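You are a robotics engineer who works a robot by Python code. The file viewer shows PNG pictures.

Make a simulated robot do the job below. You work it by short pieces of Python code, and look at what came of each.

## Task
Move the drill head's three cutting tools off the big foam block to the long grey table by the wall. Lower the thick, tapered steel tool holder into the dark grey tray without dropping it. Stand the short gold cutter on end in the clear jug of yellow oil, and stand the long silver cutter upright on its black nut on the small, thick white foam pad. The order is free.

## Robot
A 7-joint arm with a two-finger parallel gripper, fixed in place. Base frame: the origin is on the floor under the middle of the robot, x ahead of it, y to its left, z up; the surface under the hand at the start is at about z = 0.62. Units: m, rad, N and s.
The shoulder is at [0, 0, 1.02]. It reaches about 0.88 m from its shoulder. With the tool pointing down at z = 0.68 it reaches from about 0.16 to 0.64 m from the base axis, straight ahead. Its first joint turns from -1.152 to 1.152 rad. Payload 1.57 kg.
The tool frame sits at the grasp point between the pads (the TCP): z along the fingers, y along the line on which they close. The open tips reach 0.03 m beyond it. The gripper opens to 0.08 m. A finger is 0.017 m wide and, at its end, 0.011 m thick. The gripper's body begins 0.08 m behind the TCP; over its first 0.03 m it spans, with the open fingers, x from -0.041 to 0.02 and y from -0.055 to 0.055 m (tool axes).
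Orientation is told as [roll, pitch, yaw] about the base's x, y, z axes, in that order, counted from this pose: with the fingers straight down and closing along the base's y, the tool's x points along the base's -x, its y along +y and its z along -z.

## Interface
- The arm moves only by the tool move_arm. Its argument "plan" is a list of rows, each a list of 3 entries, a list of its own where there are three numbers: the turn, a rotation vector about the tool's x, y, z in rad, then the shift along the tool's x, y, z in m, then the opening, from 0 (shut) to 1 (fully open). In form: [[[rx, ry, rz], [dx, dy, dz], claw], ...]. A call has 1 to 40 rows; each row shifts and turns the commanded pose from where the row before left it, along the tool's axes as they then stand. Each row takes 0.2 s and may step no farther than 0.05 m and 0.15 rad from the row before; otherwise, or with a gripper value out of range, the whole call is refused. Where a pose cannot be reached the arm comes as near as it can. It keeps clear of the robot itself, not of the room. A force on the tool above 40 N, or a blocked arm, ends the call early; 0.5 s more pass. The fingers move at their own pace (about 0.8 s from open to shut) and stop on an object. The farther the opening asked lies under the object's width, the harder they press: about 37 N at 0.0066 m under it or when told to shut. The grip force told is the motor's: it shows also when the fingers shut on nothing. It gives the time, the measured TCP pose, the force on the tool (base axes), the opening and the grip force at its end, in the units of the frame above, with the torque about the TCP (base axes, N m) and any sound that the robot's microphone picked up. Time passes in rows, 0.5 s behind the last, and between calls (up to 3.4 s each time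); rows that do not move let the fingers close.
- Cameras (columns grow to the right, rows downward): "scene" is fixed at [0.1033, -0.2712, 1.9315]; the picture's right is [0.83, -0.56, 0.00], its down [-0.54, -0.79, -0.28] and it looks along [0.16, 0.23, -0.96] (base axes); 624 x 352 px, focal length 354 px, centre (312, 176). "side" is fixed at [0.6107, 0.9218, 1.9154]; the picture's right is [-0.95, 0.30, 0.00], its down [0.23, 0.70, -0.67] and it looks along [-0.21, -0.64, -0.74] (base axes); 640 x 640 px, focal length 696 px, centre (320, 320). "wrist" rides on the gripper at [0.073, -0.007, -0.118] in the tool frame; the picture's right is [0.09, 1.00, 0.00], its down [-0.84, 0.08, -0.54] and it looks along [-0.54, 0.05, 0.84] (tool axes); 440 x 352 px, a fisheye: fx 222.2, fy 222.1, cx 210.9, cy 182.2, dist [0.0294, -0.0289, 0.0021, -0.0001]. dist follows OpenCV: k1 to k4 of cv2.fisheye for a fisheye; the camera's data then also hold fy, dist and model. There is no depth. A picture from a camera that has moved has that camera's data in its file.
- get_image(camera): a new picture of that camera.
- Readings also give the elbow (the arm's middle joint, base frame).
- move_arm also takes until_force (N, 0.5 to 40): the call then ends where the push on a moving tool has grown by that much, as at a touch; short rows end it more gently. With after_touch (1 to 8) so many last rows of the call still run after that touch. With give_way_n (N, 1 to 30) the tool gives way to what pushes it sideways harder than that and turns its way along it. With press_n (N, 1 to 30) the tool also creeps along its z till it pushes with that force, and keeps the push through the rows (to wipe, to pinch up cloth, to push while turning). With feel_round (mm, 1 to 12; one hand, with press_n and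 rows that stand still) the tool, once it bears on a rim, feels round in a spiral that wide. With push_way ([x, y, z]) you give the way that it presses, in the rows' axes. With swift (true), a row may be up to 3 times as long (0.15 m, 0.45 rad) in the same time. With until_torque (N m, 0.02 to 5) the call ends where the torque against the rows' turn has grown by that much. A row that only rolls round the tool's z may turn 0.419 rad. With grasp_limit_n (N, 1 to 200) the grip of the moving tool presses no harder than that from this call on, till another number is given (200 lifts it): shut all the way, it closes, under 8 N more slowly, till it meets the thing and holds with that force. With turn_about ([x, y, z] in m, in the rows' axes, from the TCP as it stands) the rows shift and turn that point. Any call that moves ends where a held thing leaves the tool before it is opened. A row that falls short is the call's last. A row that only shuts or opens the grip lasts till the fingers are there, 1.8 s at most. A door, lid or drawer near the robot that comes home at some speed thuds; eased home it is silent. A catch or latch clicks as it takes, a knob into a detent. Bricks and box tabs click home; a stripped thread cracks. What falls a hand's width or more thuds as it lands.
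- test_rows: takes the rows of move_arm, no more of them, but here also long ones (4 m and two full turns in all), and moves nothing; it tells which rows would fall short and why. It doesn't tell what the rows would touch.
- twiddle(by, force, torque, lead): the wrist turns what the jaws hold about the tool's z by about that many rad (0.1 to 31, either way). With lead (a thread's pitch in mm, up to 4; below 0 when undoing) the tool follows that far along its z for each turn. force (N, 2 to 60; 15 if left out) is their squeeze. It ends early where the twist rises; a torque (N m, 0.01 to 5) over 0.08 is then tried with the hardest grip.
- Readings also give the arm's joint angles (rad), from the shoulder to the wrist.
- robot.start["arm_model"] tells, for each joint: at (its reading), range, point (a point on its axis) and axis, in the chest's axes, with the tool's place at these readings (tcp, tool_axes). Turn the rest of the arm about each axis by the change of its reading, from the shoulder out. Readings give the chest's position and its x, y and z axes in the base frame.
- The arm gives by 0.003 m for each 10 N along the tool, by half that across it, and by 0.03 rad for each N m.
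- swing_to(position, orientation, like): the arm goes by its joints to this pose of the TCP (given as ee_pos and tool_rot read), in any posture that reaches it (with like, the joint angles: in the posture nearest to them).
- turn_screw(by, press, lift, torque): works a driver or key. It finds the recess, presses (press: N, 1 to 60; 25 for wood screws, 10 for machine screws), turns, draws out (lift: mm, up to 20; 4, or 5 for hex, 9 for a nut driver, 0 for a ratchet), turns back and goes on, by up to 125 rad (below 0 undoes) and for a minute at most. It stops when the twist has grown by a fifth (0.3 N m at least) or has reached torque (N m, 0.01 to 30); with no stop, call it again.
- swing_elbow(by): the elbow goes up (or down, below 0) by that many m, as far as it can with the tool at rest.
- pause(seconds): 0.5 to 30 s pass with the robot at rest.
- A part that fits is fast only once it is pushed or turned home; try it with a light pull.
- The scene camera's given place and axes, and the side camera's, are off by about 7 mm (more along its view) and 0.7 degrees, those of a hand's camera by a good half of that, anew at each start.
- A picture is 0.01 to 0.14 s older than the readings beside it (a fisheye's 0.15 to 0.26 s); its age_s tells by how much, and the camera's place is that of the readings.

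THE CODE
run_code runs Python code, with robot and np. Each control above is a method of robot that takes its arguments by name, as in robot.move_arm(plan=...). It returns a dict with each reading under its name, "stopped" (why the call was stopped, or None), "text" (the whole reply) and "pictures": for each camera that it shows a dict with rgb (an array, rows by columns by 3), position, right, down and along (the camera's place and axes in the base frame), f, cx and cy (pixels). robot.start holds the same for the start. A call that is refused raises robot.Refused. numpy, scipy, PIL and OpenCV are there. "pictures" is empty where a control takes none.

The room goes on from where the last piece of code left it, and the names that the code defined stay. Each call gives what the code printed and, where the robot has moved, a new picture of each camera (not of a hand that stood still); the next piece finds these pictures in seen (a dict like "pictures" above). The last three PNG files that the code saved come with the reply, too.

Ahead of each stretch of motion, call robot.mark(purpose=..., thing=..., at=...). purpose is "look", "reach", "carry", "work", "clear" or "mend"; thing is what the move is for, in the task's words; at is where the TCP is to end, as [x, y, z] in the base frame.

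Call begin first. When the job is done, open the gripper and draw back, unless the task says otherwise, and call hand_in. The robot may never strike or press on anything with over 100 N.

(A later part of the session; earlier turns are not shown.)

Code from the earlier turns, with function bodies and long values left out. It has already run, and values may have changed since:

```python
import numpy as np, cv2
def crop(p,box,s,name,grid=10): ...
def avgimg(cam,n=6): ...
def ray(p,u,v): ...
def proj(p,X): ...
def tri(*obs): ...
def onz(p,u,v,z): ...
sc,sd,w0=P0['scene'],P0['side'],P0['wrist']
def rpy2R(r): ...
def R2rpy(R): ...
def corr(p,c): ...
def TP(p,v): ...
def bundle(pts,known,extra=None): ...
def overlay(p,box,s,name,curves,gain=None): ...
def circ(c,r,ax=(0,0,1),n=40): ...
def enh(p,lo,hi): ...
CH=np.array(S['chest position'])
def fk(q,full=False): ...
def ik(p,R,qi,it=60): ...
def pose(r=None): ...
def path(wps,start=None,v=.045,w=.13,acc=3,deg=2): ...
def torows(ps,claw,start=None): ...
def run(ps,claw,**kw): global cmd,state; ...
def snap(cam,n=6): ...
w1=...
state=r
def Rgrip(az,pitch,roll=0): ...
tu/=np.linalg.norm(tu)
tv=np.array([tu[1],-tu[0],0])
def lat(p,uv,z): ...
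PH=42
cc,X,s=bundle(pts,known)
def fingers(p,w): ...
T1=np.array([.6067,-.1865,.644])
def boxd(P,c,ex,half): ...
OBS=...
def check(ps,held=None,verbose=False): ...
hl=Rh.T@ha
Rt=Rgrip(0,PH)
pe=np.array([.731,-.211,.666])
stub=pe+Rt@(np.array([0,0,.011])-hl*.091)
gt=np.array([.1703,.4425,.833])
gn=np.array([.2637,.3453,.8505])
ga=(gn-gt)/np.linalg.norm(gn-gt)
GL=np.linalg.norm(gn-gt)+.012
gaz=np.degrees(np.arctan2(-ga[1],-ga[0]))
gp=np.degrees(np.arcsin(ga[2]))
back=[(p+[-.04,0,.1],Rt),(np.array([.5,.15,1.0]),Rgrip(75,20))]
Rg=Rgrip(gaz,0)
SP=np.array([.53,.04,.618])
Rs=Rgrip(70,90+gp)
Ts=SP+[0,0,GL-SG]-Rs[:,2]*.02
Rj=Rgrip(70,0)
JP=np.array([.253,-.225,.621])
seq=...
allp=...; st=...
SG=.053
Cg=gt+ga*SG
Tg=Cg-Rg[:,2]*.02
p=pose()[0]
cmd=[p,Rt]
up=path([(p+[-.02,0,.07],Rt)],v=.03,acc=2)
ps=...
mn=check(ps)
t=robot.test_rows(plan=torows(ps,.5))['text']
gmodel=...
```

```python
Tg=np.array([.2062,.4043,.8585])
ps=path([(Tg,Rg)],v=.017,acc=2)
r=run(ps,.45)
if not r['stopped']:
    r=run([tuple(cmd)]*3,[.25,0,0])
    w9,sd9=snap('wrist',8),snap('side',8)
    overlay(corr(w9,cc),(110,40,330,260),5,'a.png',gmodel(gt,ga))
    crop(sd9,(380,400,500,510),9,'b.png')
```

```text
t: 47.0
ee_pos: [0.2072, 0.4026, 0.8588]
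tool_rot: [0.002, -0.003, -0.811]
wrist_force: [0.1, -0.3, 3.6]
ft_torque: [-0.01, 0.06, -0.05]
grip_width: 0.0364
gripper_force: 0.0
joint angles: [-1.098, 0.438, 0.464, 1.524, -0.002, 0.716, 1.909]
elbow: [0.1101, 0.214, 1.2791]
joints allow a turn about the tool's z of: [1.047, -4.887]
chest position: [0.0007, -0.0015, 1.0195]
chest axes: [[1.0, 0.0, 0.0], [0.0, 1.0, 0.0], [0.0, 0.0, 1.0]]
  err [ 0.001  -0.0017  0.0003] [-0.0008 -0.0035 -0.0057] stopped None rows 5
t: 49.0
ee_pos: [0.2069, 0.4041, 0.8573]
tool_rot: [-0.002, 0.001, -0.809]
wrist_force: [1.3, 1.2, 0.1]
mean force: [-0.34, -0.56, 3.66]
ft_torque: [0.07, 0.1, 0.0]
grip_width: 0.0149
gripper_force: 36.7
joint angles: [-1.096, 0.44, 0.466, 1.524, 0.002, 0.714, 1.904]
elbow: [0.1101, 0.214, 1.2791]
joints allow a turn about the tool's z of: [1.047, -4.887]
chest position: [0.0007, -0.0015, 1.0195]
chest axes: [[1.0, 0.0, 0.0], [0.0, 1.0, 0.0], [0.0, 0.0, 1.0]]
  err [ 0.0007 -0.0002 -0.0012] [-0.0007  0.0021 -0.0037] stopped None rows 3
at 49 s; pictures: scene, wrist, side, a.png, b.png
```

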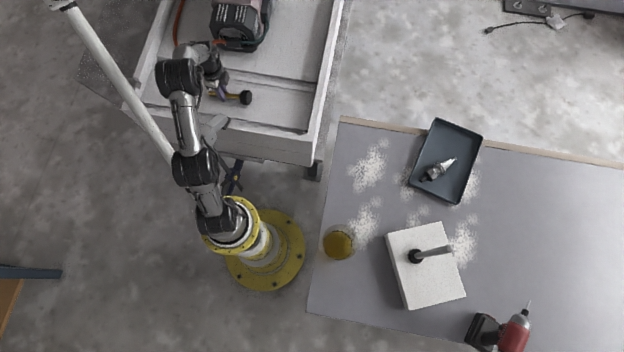

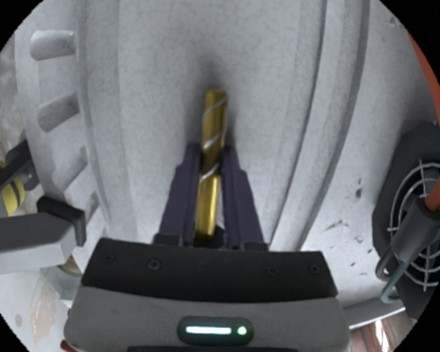

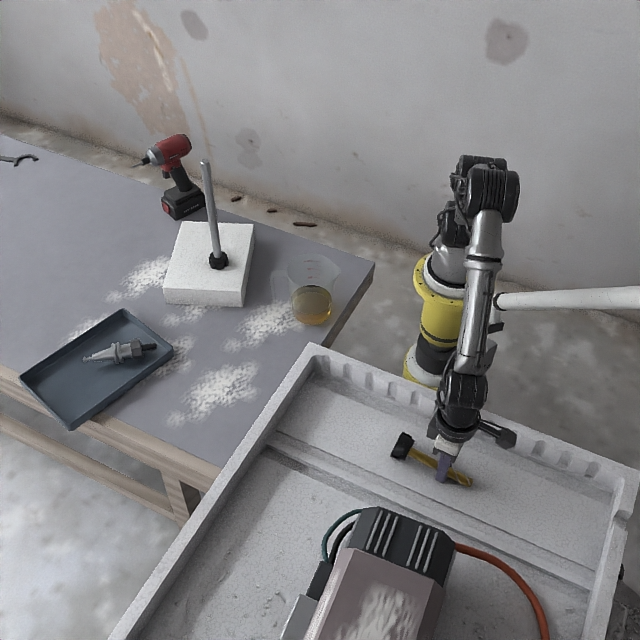

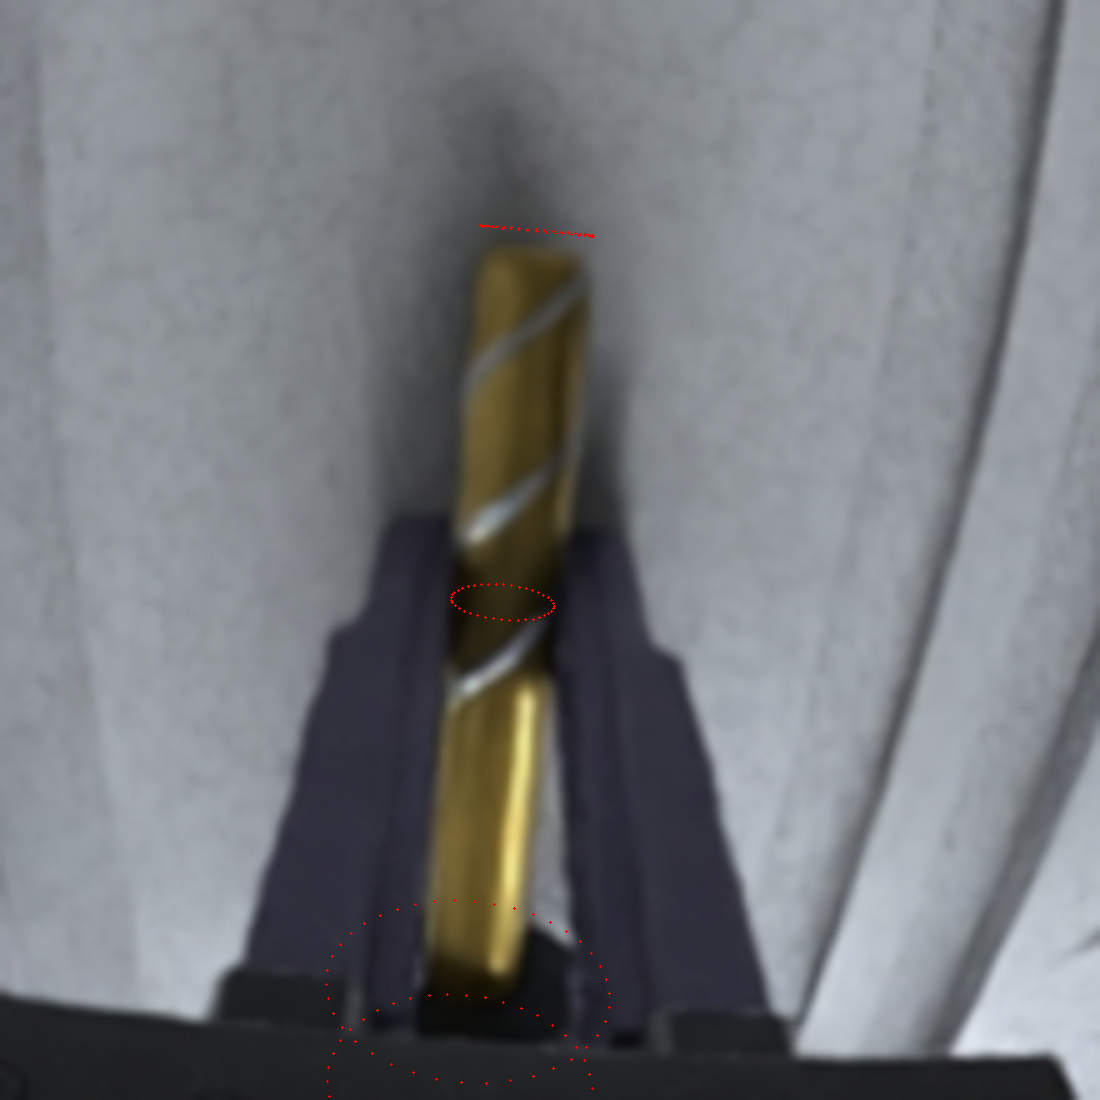

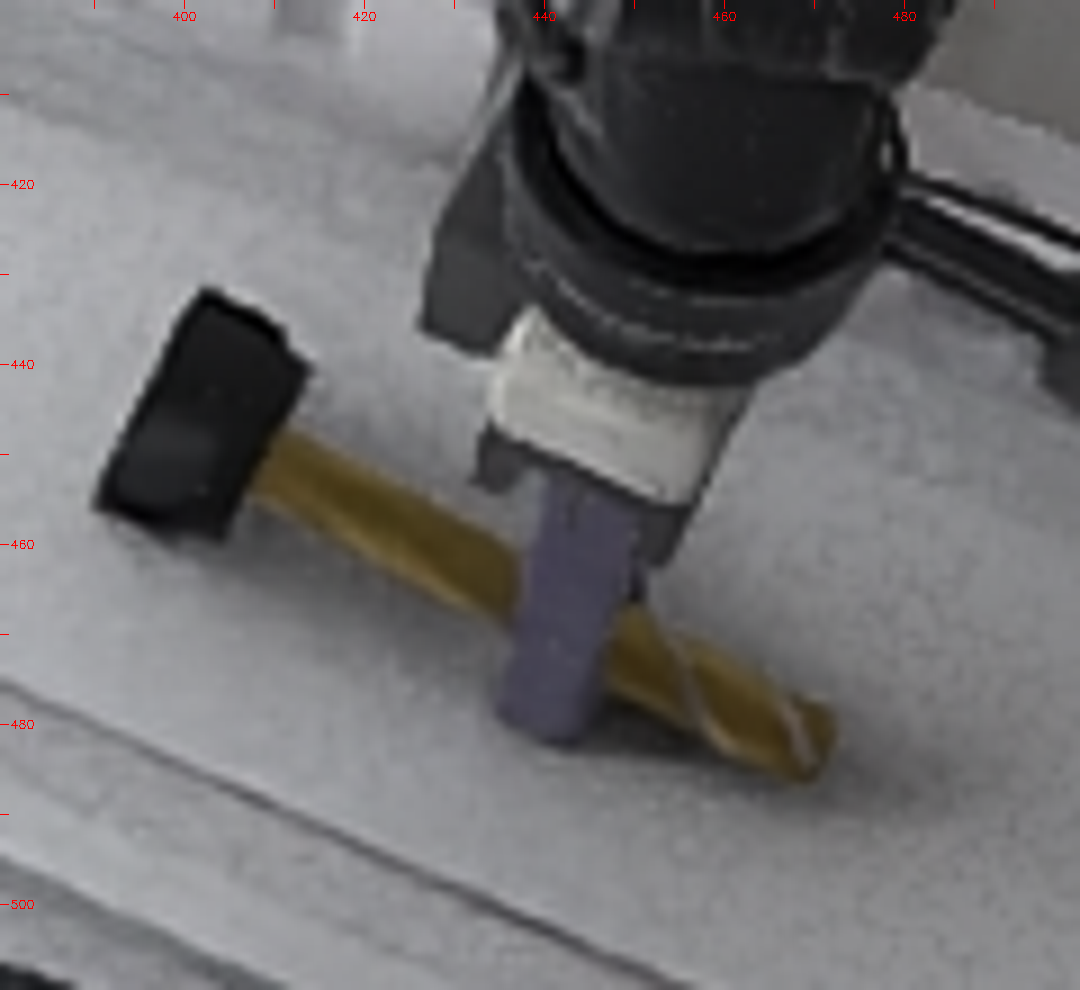

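```python
cmd=[pose()[0],Rg]
GL=.145;gl=Rg.T@ga;c0=np.array([0,0,.017])
heldg=np.array([[*(c0+gl*s_),r_] for s_,r_ in[(-.045,.008),(0,.008),(.04,.008),(.081,.027)]])
Rs=Rgrip(70,90+gp-.7);SP=np.array([.535,.03,.618]);Ts=SP-Rs@(c0+gl*.093);print(Ts)
ps=path([([.212,.40,.95],Rg),([.33,.31,1.02],Rgrip(122,20)),([.49,.12,1.02],Rgrip(90,62)),(Ts+[0.003,.005,.22],Rgrip(71,92)),(Ts+[0,0,.1],Rs),(Ts+[0,0,.04],Rs)],v=.04,w=.12,acc=4)
mn=check(ps,heldg,True)
print('late',end=' ');mn2=check(ps[6:],heldg)
t=robot.test_rows(plan=torows(ps,0))['text'];print(t,len(ps))
```

```text
[0.5296 0.0152 0.709 ]
0 [0.2076 0.4035 0.867 ] [-1.1   0.43  0.45  1.52  0.    0.74  1.9 ] 0.0
1 [0.21   0.4017 0.8862] [-1.09  0.4   0.43  1.52  0.01  0.78  1.89] 0.0
2 [0.2167 0.3965 0.914 ] [-1.06  0.36  0.41  1.53  0.03  0.84  1.86] 0.0
3 [0.2322 0.3846 0.9475] [-1.    0.31  0.37  1.53  0.07  0.9   1.8 ] 0.0
4 [0.255  0.3672 0.9736] [-0.91  0.28  0.35  1.53  0.15  0.95  1.7 ] 0.0
5 [0.2823 0.3461 0.9913] [-0.79  0.26  0.34  1.53  0.25  0.99  1.59] 0.0
6 [0.3101 0.3218 1.0035] [-0.66  0.24  0.33  1.53  0.35  1.02  1.46] 0.0
7 [0.3364 0.2964 1.0115] [-0.53  0.24  0.34  1.53  0.46  1.05  1.35] 0.0
8 [0.3603 0.2714 1.0163] [-0.41  0.24  0.35  1.52  0.57  1.08  1.24] 0.0
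9 [0.3824 0.2469 1.0189] [-0.3   0.26  0.36  1.52  0.67  1.11  1.15] 0.0
10 [0.4033 0.2229 1.0199] [-0.2   0.28  0.37  1.5   0.76  1.15  1.07] 0.0
11 [0.4233 0.1991 1.0197] [-0.11  0.32  0.38  1.48  0.85  1.2   1.  ] 0.0
12 [0.4423 0.1755 1.0178] [-0.02  0.36  0.39  1.46  0.94  1.25  0.94] 0.0
13 [0.4602 0.1522 1.014 ] [0.06 0.4  0.4  1.43 1.02 1.29 0.89] 0.0
14 [0.4767 0.1293 1.008 ] [0.13 0.46 0.42 1.41 1.1  1.34 0.84] 0.0
15 [0.4913 0.1072 0.9992] [0.19 0.51 0.43 1.38 1.18 1.39 0.79] 0.0
16 [0.5036 0.0861 0.9872] [0.25 0.57 0.46 1.36 1.27 1.43 0.73] 0.0
17 [0.5127 0.0668 0.9714] [0.3  0.63 0.48 1.34 1.35 1.48 0.66] 0.0
18 [0.5205 0.0483 0.951 ] [0.34 0.71 0.51 1.31 1.43 1.54 0.59] 0.0
19 [0.5275 0.0304 0.9219] [0.37 0.82 0.53 1.25 1.5  1.6  0.53] 0.0
20 [0.5311 0.0192 0.885 ] [0.39 0.94 0.54 1.18 1.55 1.65 0.48] 0.0
21 [0.5306 0.0168 0.8462] [0.39 1.05 0.54 1.11 1.56 1.67 0.44] 0.0
22 [0.53   0.0158 0.8073] [0.39 1.17 0.53 1.02 1.57 1.69 0.42] 0.0
23 [0.5297 0.0153 0.7782] [0.4  1.27 0.52 0.95 1.57 1.69 0.41] 0.0
24 [0.5296 0.0152 0.7587] [0.4  1.33 0.5  0.91 1.57 1.7  0.41] 0.0
25 [0.5296 0.0152 0.749 ] [0.4  1.36 0.49 0.88 1.57 1.7  0.41] 0.0
{'block': (-0.04, 0), 'motor': (0.095, 5), 'clamp': (0.024, 0), 'silver': (0.138, 25), 'jug': (0.005, 25), 'pad': (0.06, 25), 'tray': (0.115, 25), 'table': (0.025, 25)}
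late {'block': (0.059, 5), 'motor': (0.096, 0), 'clamp': (0.077, 0), 'silver': (0.138, 19), 'jug': (0.005, 19), 'pad': (0.06, 19), 'tray': (0.115, 19), 'table': (0.025, 19)}
every row is in reach 26
at 49 s; pictures: scene, wrist, side
```

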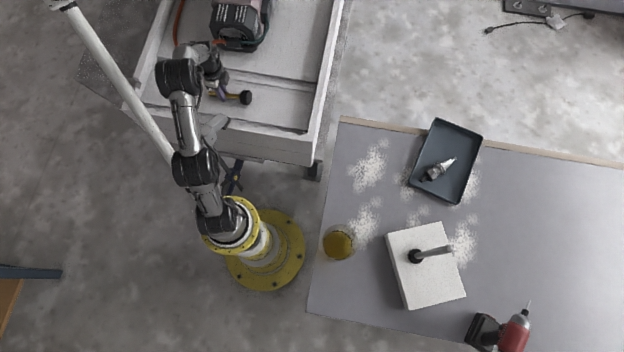

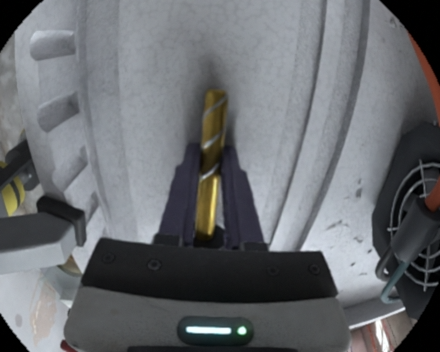

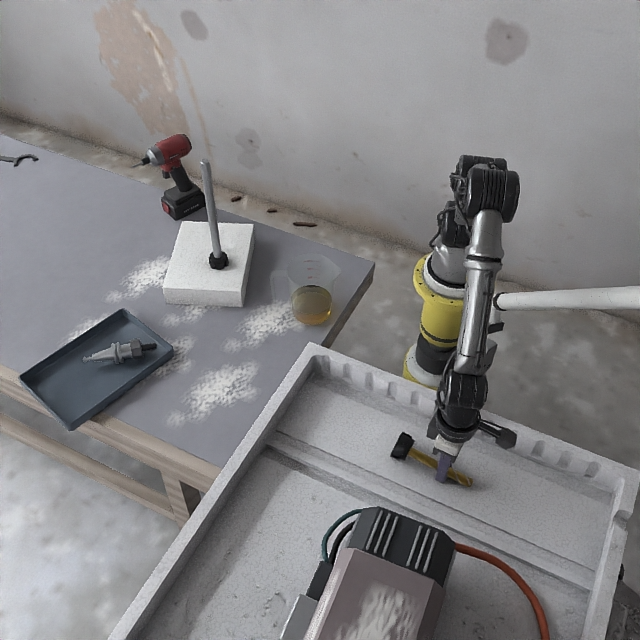

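```python
SAZ=80;Rs=Rgrip(SAZ,90+gp-.7);SP=np.array([.54,.05,.618]);Ts=SP-Rs@(c0+gl*.093);print(Ts)
ps=path([([.212,.40,.95],Rg),([.33,.31,1.02],Rgrip(124,20)),([.49,.14,1.02],Rgrip(97,62)),(Ts+[0.003,.005,.22],Rgrip(SAZ+1,92)),(Ts+[0,0,.1],Rs),(Ts+[0,0,.035],Rs)],v=.04,w=.12,acc=4)
mn=check(ps[6:]+[(Ts,Rs)],heldg)
t=robot.test_rows(plan=torows(ps+[(Ts-[0,0,.008],Rs)],0))['text'];print(t,len(ps))
if t.startswith('every') and min(mn[k][0] for k in('motor','silver','jug','pad','clamp','block','tray'))>.03:
    robot.mark(purpose='carry',thing='short gold cutter',at=Ts.tolist())
    run(ps,0)
    w10,sd10,sc10=snap('wrist',8),snap('side',8),snap('scene',8)
    crop(w10,(0,0,440,352),3,'a.png');crop(sd10,(130,270,290,430),7,'b.png');crop(sc10,(330,105,430,215),9,'c.png')
```

```text
[0.5373 0.0345 0.709 ]
{'block': (0.057, 5), 'motor': (0.096, 0), 'clamp': (0.081, 0), 'silver': (0.15, 19), 'jug': (0.018, 19), 'pad': (0.075, 19), 'tray': (0.058, 19), 'table': (-0.015, 19)}
every row is in reach 25
at 49 s; pictures: scene, wrist, side
```

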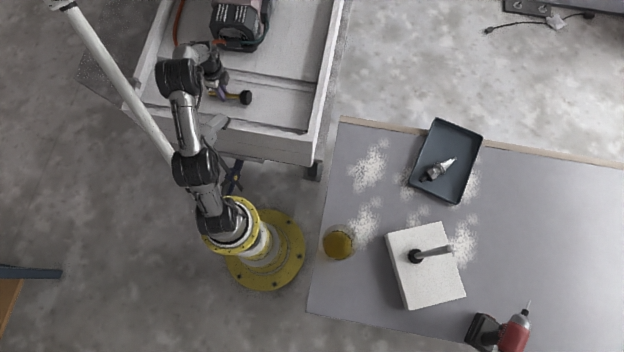

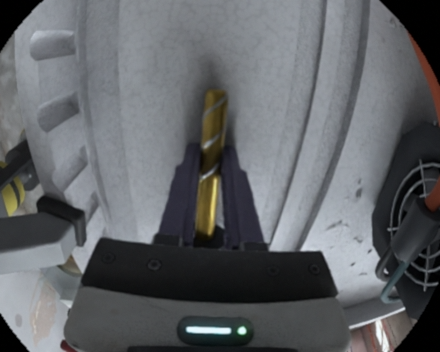

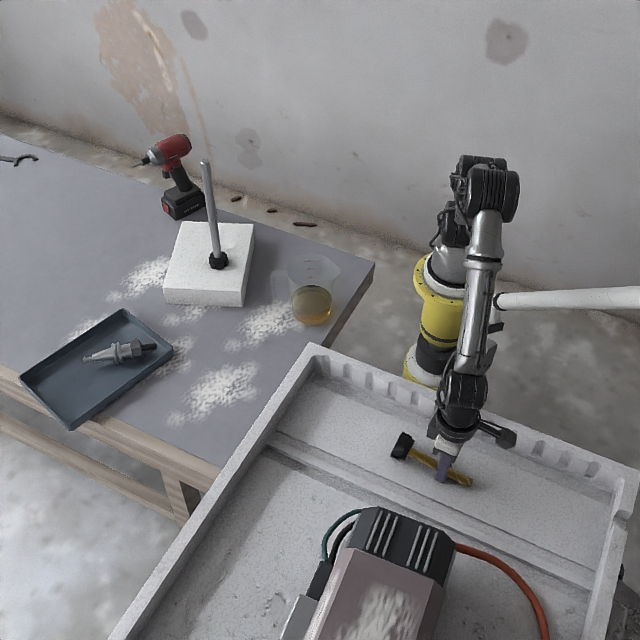

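```python
print('handle end',onz(corr(sd,cc),270,276,.745),tri((corr(sd,cc),271,274),(corr(w1,cc),42,91)))
def cyld(P,c,r,top): return np.hypot(np.maximum(np.hypot(P[:,0]-c[0],P[:,1]-c[1])-r,0),np.maximum(P[:,2]-top,0))
OBS['jug']=lambda P:np.minimum(cyld(P,[.253,-.223],.061,.763),boxd(P,np.array([.265,-.227,.69]),[.96,-.28,0],[.095,.018,.072]))
mn=check(ps[6:]+[(Ts,Rs)],heldg)
if min(mn[k][0] for k in('motor','silver','jug','pad','clamp','block','tray'))>.03:
    robot.mark(purpose='carry',thing='short gold cutter',at=Ts.tolist())
    run(ps,0)
    w10,sd10,sc10=snap('wrist',8),snap('side',8),snap('scene',8)
    crop(w10,(110,40,330,260),5,'a.png');crop(sd10,(130,270,290,430),7,'b.png');crop(sc10,(330,105,430,215),9,'c.png')
```

```text
handle end [ 0.3484 -0.2468  0.745 ] (array([ 0.3384, -0.2778,  0.7194]), [array([0. , 0.2]), array([-0.1,  0. ])])
{'block': (0.057, 5), 'motor': (0.096, 0), 'clamp': (0.081, 0), 'silver': (0.15, 19), 'jug': (0.051, 19), 'pad': (0.075, 19), 'tray': (0.058, 19), 'table': (-0.015, 19)}
t: 55.4
ee_pos: [0.5369, 0.0311, 0.746]
tool_rot: [3.113, 1.461, 1.369]
wrist_force: [-0.4, 0.3, -1.2]
ft_torque: [0.0, 0.03, 0.01]
grip_width: 0.0149
gripper_force: 37.1
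joint angles: [0.354, 1.501, 0.356, 0.728, 1.477, 1.759, 0.555]
elbow: [0.3333, -0.124, 0.9551]
joints allow a turn about the tool's z of: [2.443, -3.665]
chest position: [0.0007, -0.0015, 1.0195]
chest axes: [[1.0, 0.0, 0.0], [0.0, 1.0, 0.0], [0.0, 0.0, 1.0]]
  err [-0.0004 -0.0034  0.002 ] [-0.0076 -0.0019  0.0011] stopped None rows 25
at 55 s; pictures: scene, wrist, side, a.png, b.png, c.png
```

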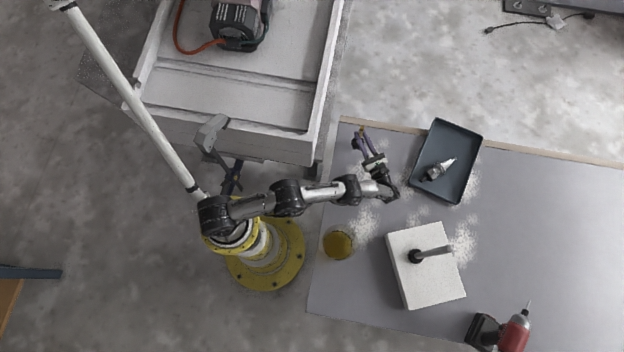

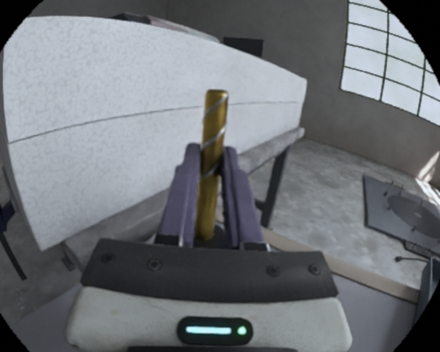

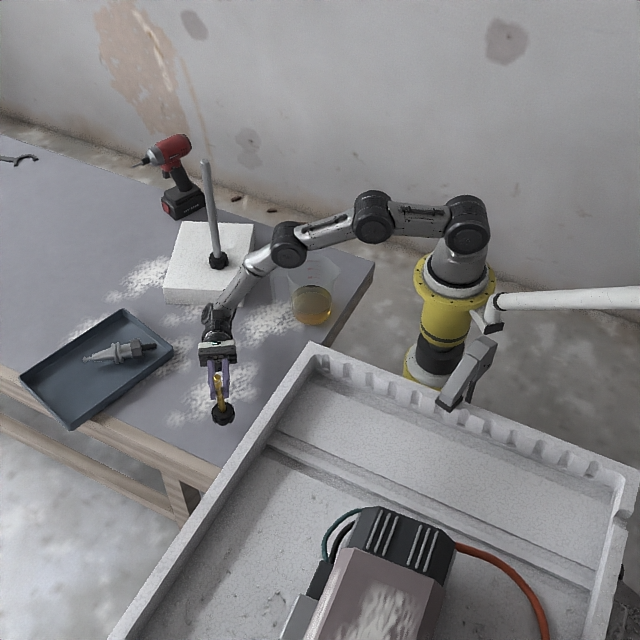

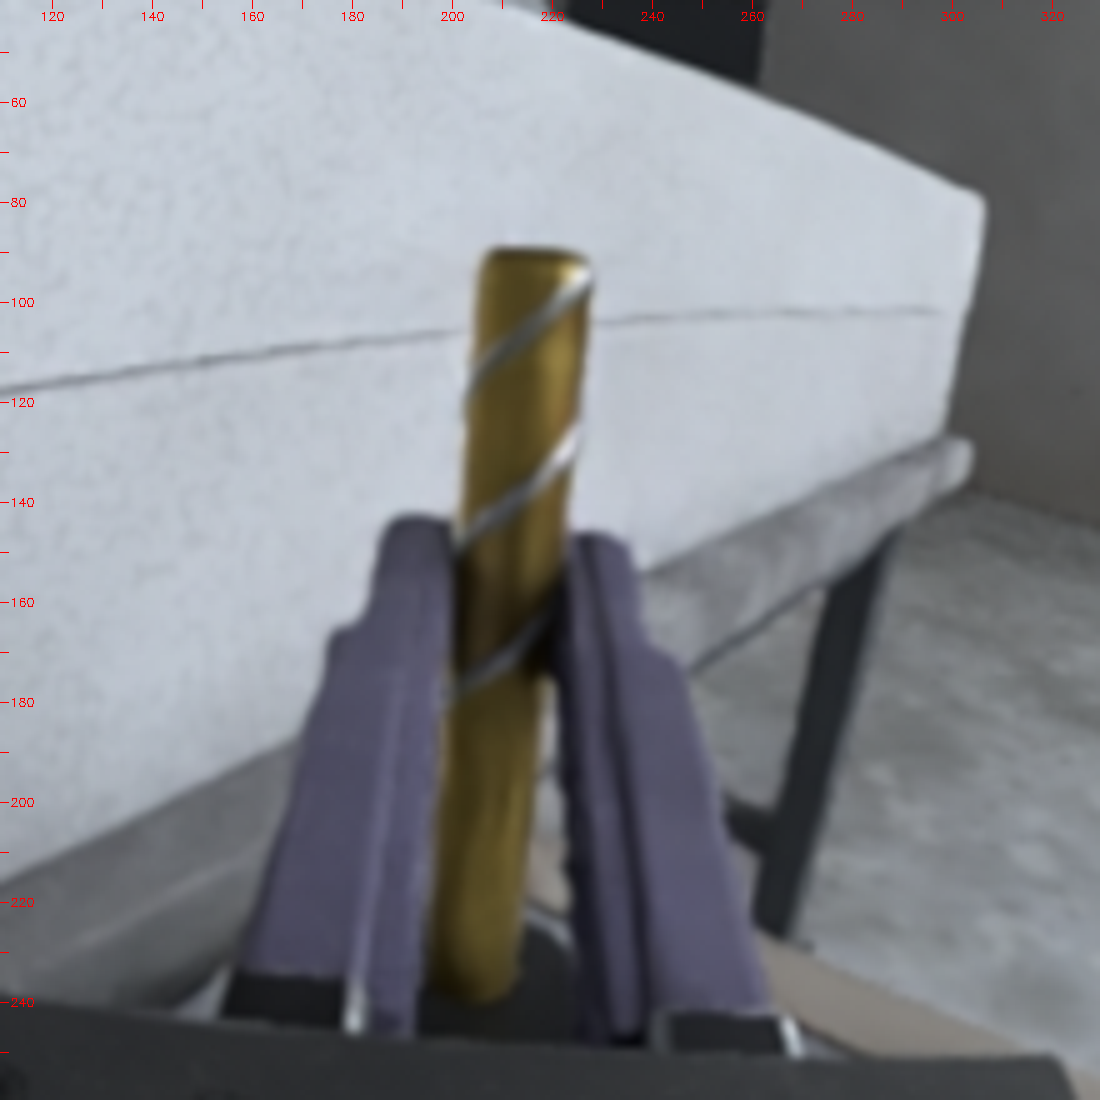

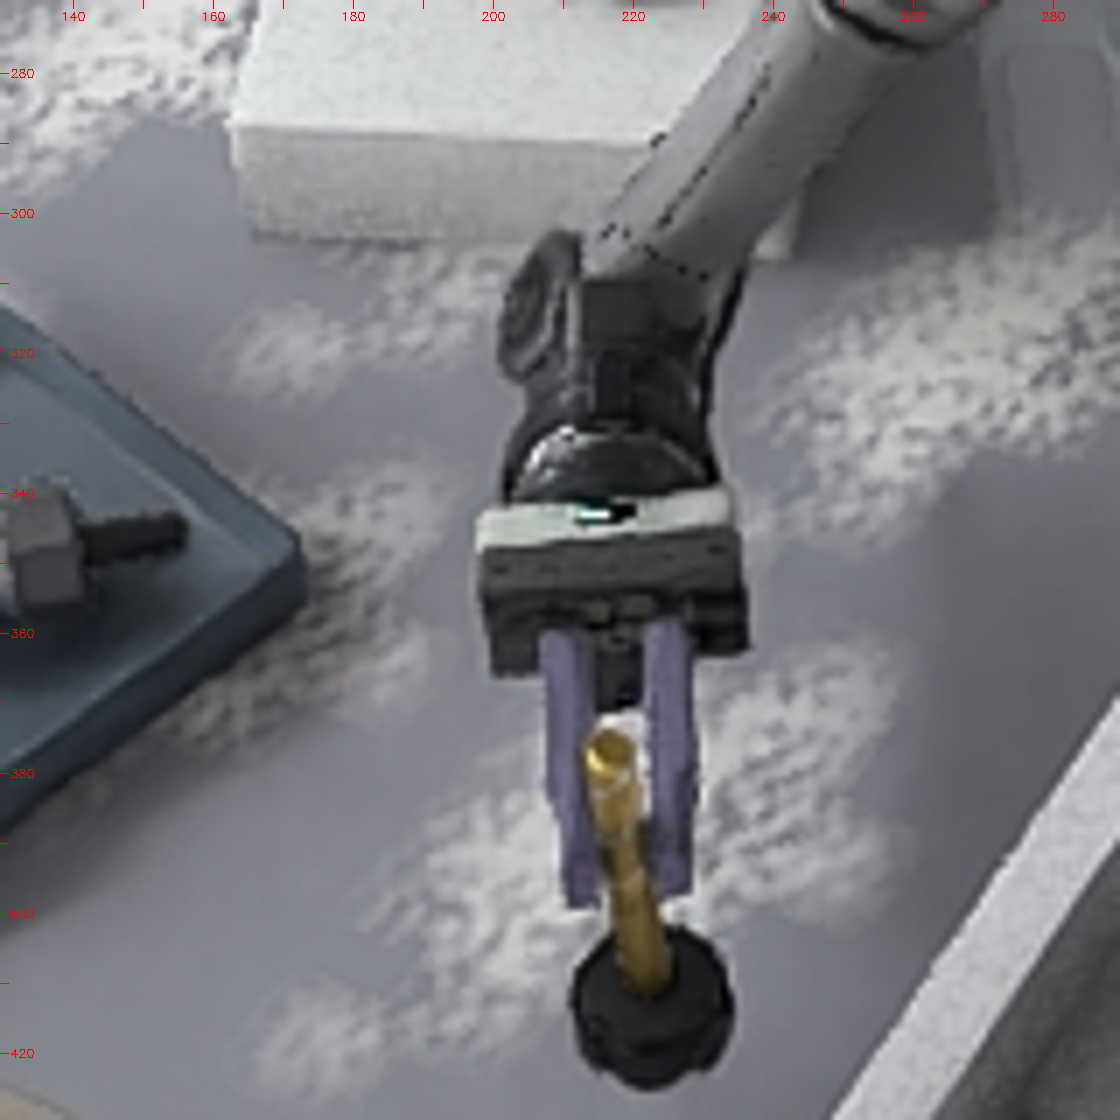

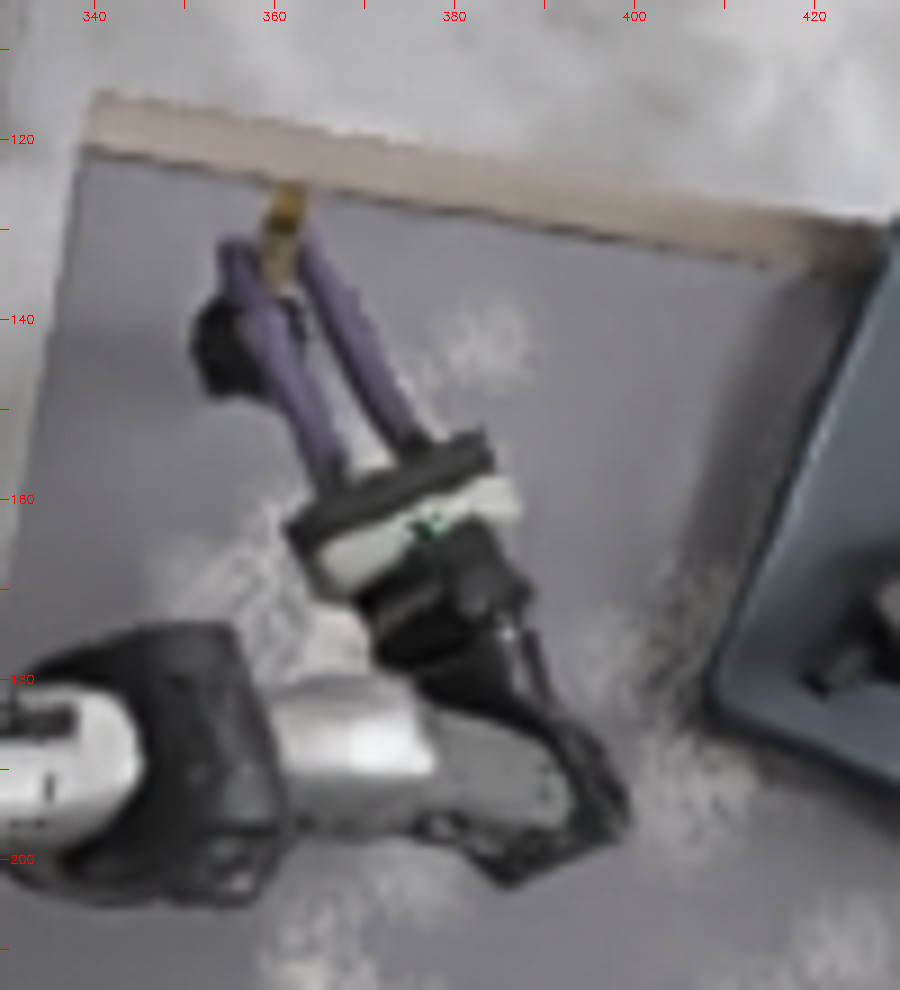

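```python
cmd=[pose()[0],Rs];p=cmd[0].copy()
ps=[(p-[0,0,d],Rs) for d in np.r_[.005,.01,.015,.02,.025,.029,np.arange(.032,.048,.0015)]]
t=robot.test_rows(plan=torows(ps,0))['text'];print(t)
if t.startswith('every'):
    r=run(ps,0,until_force=3.5)
    w11,sd11,sc11=snap('wrist',8),snap('side',8),snap('scene',8)
    crop(w11,(110,40,330,260),4,'a.png');crop(sd11,(150,290,290,450),7,'b.png')
    p,R=pose();print('base',p+R@(c0+gl*.093))
```

```text
every row is in reach
t: 57.8
ee_pos: [0.5376, 0.0337, 0.7135]
tool_rot: [3.13, 1.454, 1.385]
wrist_force: [-0.5, 0.0, -0.1]
ft_torque: [0.02, -0.02, 0.04]
grip_width: 0.0149
gripper_force: 36.6
joint angles: [0.351, 1.649, 0.288, 0.611, 1.489, 1.766, 0.593]
elbow: [0.3265, -0.1199, 0.9114]
joints allow a turn about the tool's z of: [2.443, -3.665]
chest position: [0.0007, -0.0015, 1.0195]
chest axes: [[1.0, 0.0, 0.0], [0.0, 1.0, 0.0], [0.0, 0.0, 1.0]]
stopped in row 10: the force on the tool changed by as much as was asked; the commanded pose now lies on the row's line, as far along as the tool got
  err [0.0007 0.0026 0.0145] [-0.0003 -0.0013  0.0003] stopped stopped in row 10: the force on the tool changed by as much as was asked; the commanded pose now lies on the row's line, as far along as the tool got rows 17
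base [0.5405 0.0492 0.6225]
at 58 s; pictures: scene, wrist, side, a.png, b.png
```

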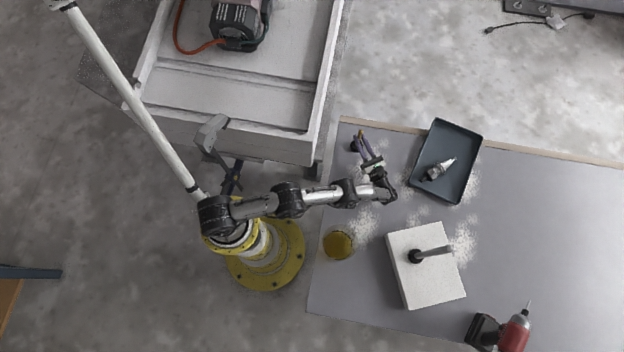

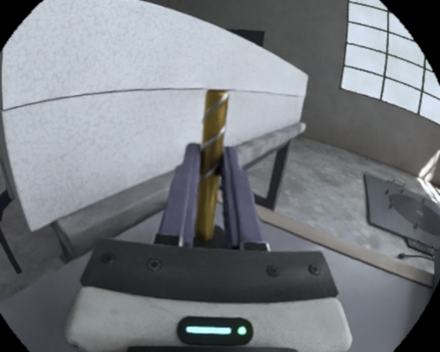

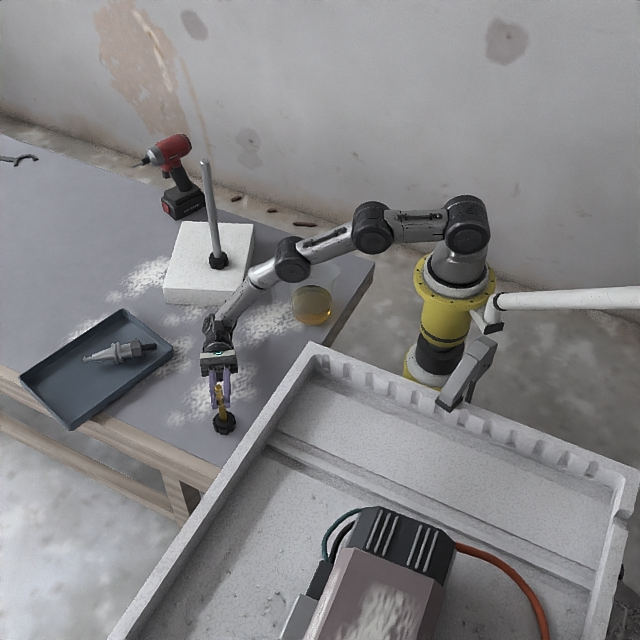

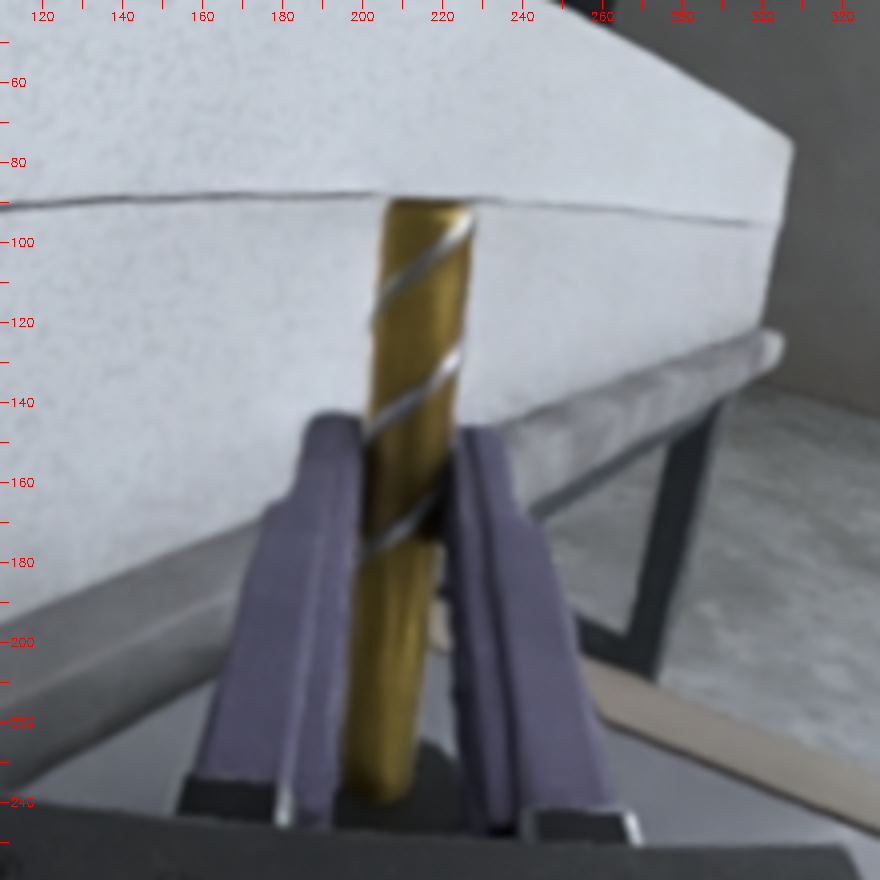

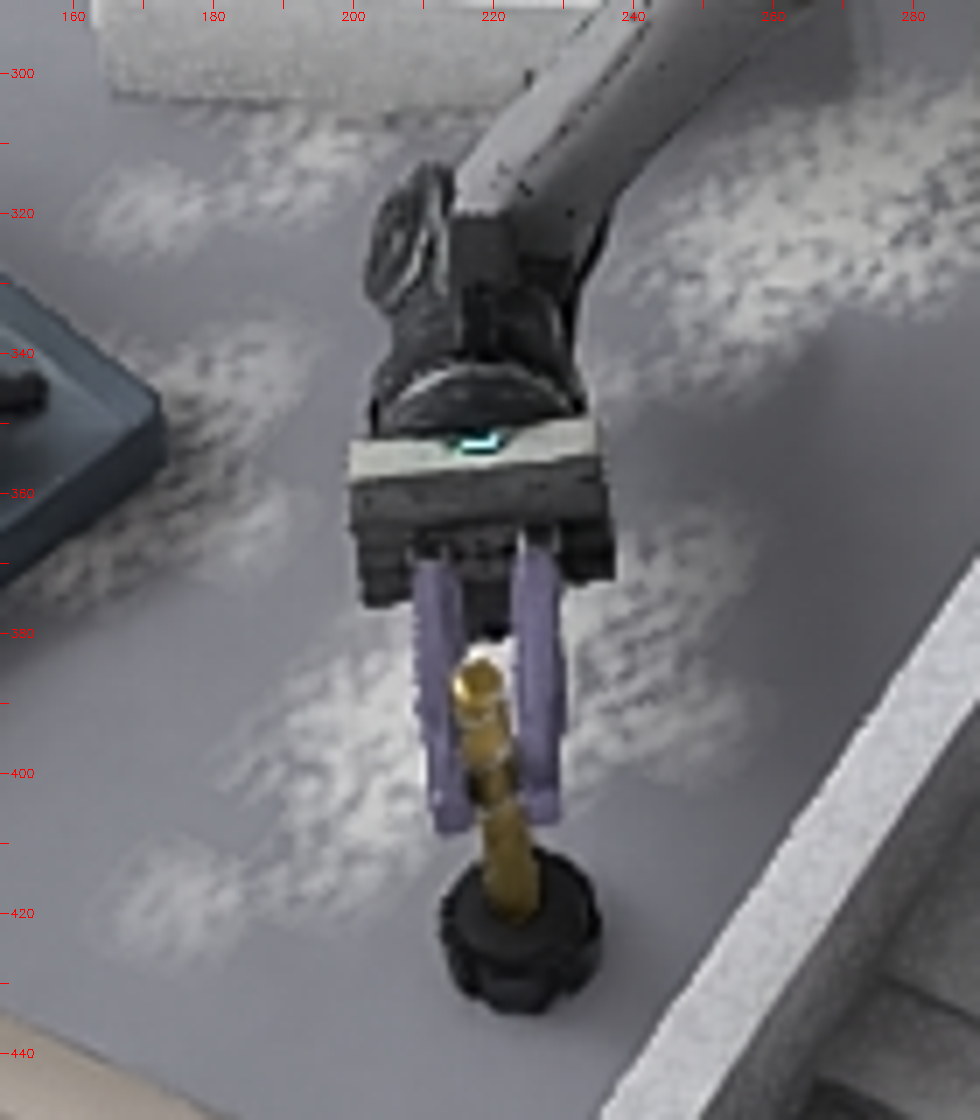

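```python
p,R=pose();cmd=[p,Rs]
B=p+R@(c0+gl*.093);Rj=Rgrip(SAZ,0);T2g=np.array([B[0],B[1],.762])
ps=path([(T2g,Rj)],w=.14,acc=3)
check(ps)
ps=[(p,Rs)]*4+ps;cl=[.2,.27,.4,.55]+[.55]*(len(ps)-4)
t=robot.test_rows(plan=torows(ps,cl))['text'];print(t)
if t.startswith('every'):
    robot.mark(purpose='reach',thing='short gold cutter',at=T2g.tolist())
    run(ps,cl)
    w12,sd12,sc12=snap('wrist',8),snap('side',8),snap('scene',8)
    gm=gmodel(np.array([B[0],B[1],.766]),np.array([0,0,-1.]))
    overlay(corr(w12,cc),(110,50,330,270),5,'a.png',gm+fingers(w12,state['grip_width']));crop(sd12,(170,320,270,450),8,'b.png')
```

```text
{'block': (0.076, 14), 'motor': (0.32, 14), 'clamp': (0.171, 14), 'silver': (0.149, 1), 'jug': (0.057, 0), 'pad': (0.076, 0), 'tray': (0.064, 0), 'table': (0.026, 0)}
every row is in reach
t: 62.4
ee_pos: [0.5411, 0.0499, 0.76]
tool_rot: [0.005, -0.006, -1.743]
wrist_force: [0.6, 0.4, 0.9]
ft_torque: [0.02, 0.01, 0.0]
grip_width: 0.0443
gripper_force: 0.1
joint angles: [-0.094, 0.899, 0.288, 1.22, -0.012, 0.731, 1.845]
elbow: [0.3242, 0.0337, 1.178]
joints allow a turn about the tool's z of: [1.047, -4.712]
chest position: [0.0007, -0.0015, 1.0195]
chest axes: [[1.0, 0.0, 0.0], [0.0, 1.0, 0.0], [0.0, 0.0, 1.0]]
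  err [ 0.0006  0.0007 -0.002 ] [-0.0068 -0.0039  0.0023] stopped None rows 19
at 62 s; pictures: scene, wrist, side, a.png, b.png
```

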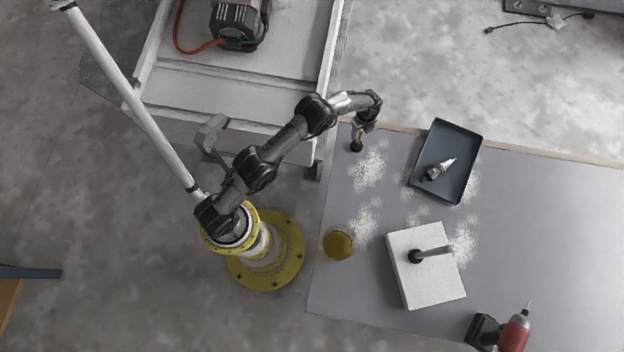

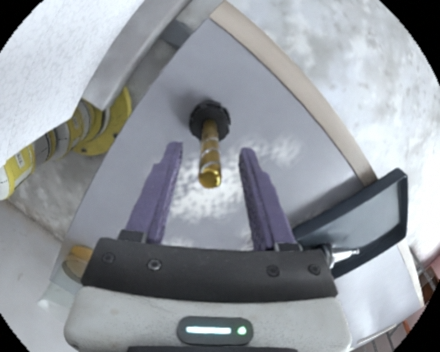

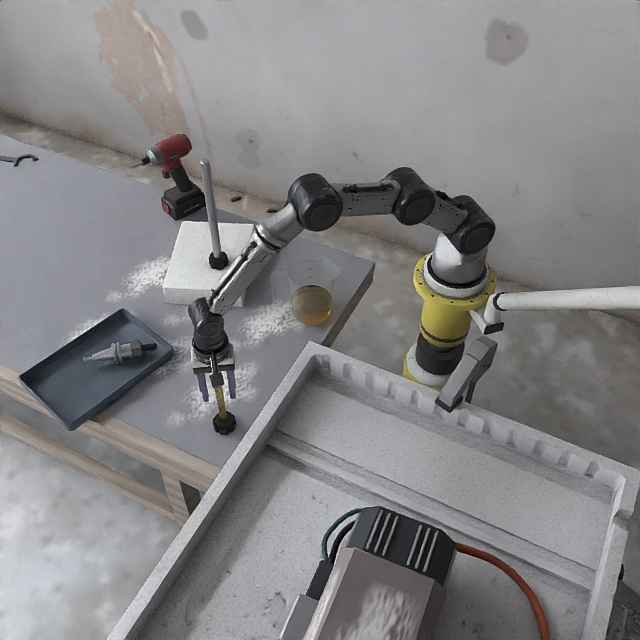

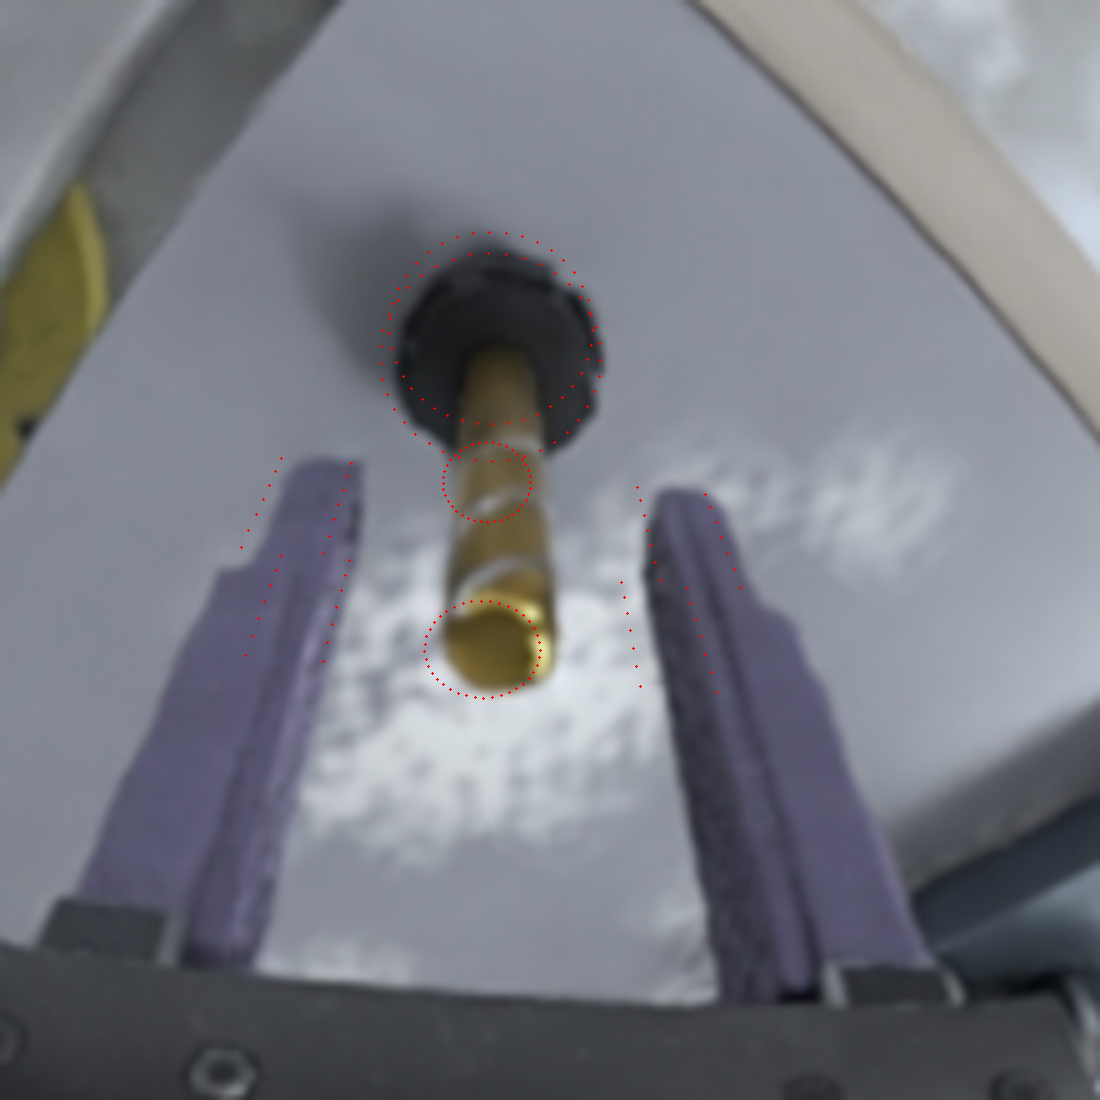

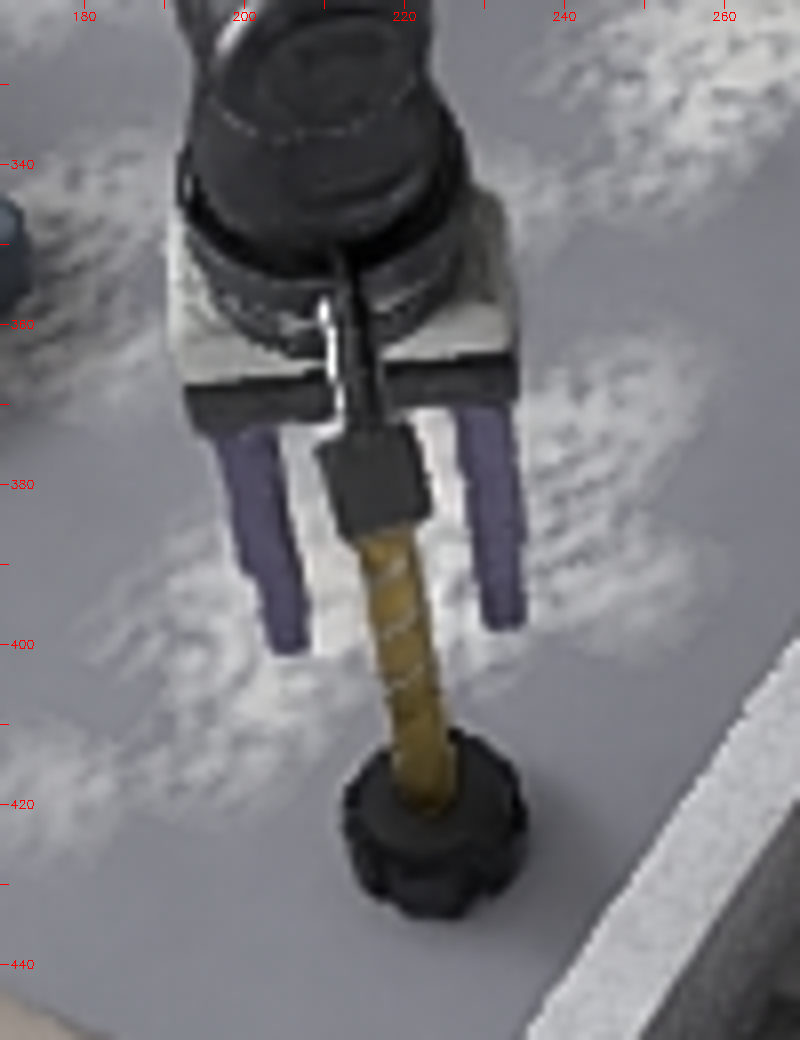

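```python
r=run([tuple(cmd)]*3,[.3,0,0])
JP=np.array([.2535,-.2225,.622])
if .012<r['grip_width']<.018:
    cmd=[pose()[0],Rj];zg=cmd[0][2];wg=snap('wrist',4)
    Rj2=Rgrip(70,0)
    ps=path([(cmd[0]+[0,0,.11],Rj),([.44,-.07,.955],Rgrip(76,0)),([JP[0]+.01,JP[1]+.008,.965],Rj2),([JP[0],JP[1],.925],Rj2)],v=.04,acc=4)
    heldj=np.array([[0,0,.06,.008],[0,0,.128,.027]])
    mn=check(ps,heldj)
    t=robot.test_rows(plan=torows(ps+[(JP+[0,0,.13],Rj2)],0))['text'];print(t)
    if t.startswith('every') and min(mn[k][0] for k in('silver','pad','block'))>.03 and mn['jug'][0]>0:
        robot.mark(purpose='carry',thing='short gold cutter',at=[JP[0],JP[1],zg+.003])
        run(ps,0)
        w13,sd13,sc13=snap('wrist',8),snap('side',8),snap('scene',8)
        p,R=pose()
        cv=[circ([p[0],p[1],.762],.058),circ([p[0],p[1],.657],.05),circ([p[0],p[1],.621],.024)]
        overlay(corr(w13,cc),(110,0,330,200),5,'a.png',cv);overlay(corr(sd13,cc),(255,190,365,335),7,'b.png',cv)
```

```text
t: 63.4
ee_pos: [0.5411, 0.05, 0.7601]
tool_rot: [0.003, -0.006, -1.743]
wrist_force: [0.2, -0.4, 0.1]
mean force: [0.04, 0.21, 0.07]
ft_torque: [0.0, 0.04, 0.03]
grip_width: 0.0153
gripper_force: 37.3
joint angles: [-0.094, 0.899, 0.288, 1.218, -0.012, 0.735, 1.847]
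elbow: [0.3242, 0.0337, 1.178]
joints allow a turn about the tool's z of: [1.047, -4.712]
chest position: [0.0007, -0.0015, 1.0195]
chest axes: [[1.0, 0.0, 0.0], [0.0, 1.0, 0.0], [0.0, 0.0, 1.0]]
  err [ 0.0006  0.0008 -0.0019] [-0.0064 -0.0019  0.0023] stopped None rows 3
{'block': (0.077, 0), 'motor': (0.32, 0), 'clamp': (0.172, 0), 'silver': (0.175, 15), 'jug': (0.007, 15), 'pad': (0.187, 15), 'tray': (0.21, 0), 'table': (-0.003, 0)}
every row is in reach
t: 66.9
ee_pos: [0.2528, -0.224, 0.9247]
tool_rot: [0.001, -0.006, -1.917]
wrist_force: [-1.2, 0.1, -2.7]
ft_torque: [0.02, 0.0, -0.01]
grip_width: 0.0152
gripper_force: 37.2
joint angles: [0.724, 0.089, 0.414, 1.951, -0.007, 0.684, 1.196]
elbow: [0.0978, -0.0866, 1.3493]
joints allow a turn about the tool's z of: [1.745, -4.189]
chest position: [0.0007, -0.0015, 1.0195]
chest axes: [[1.0, 0.0, 0.0], [0.0, 1.0, 0.0], [0.0, 0.0, 1.0]]
  err [-0.0007 -0.0015 -0.0003] [-0.006   0.0011  0.0029] stopped None rows 16
at 67 s; pictures: scene, wrist, side, a.png, b.png
```

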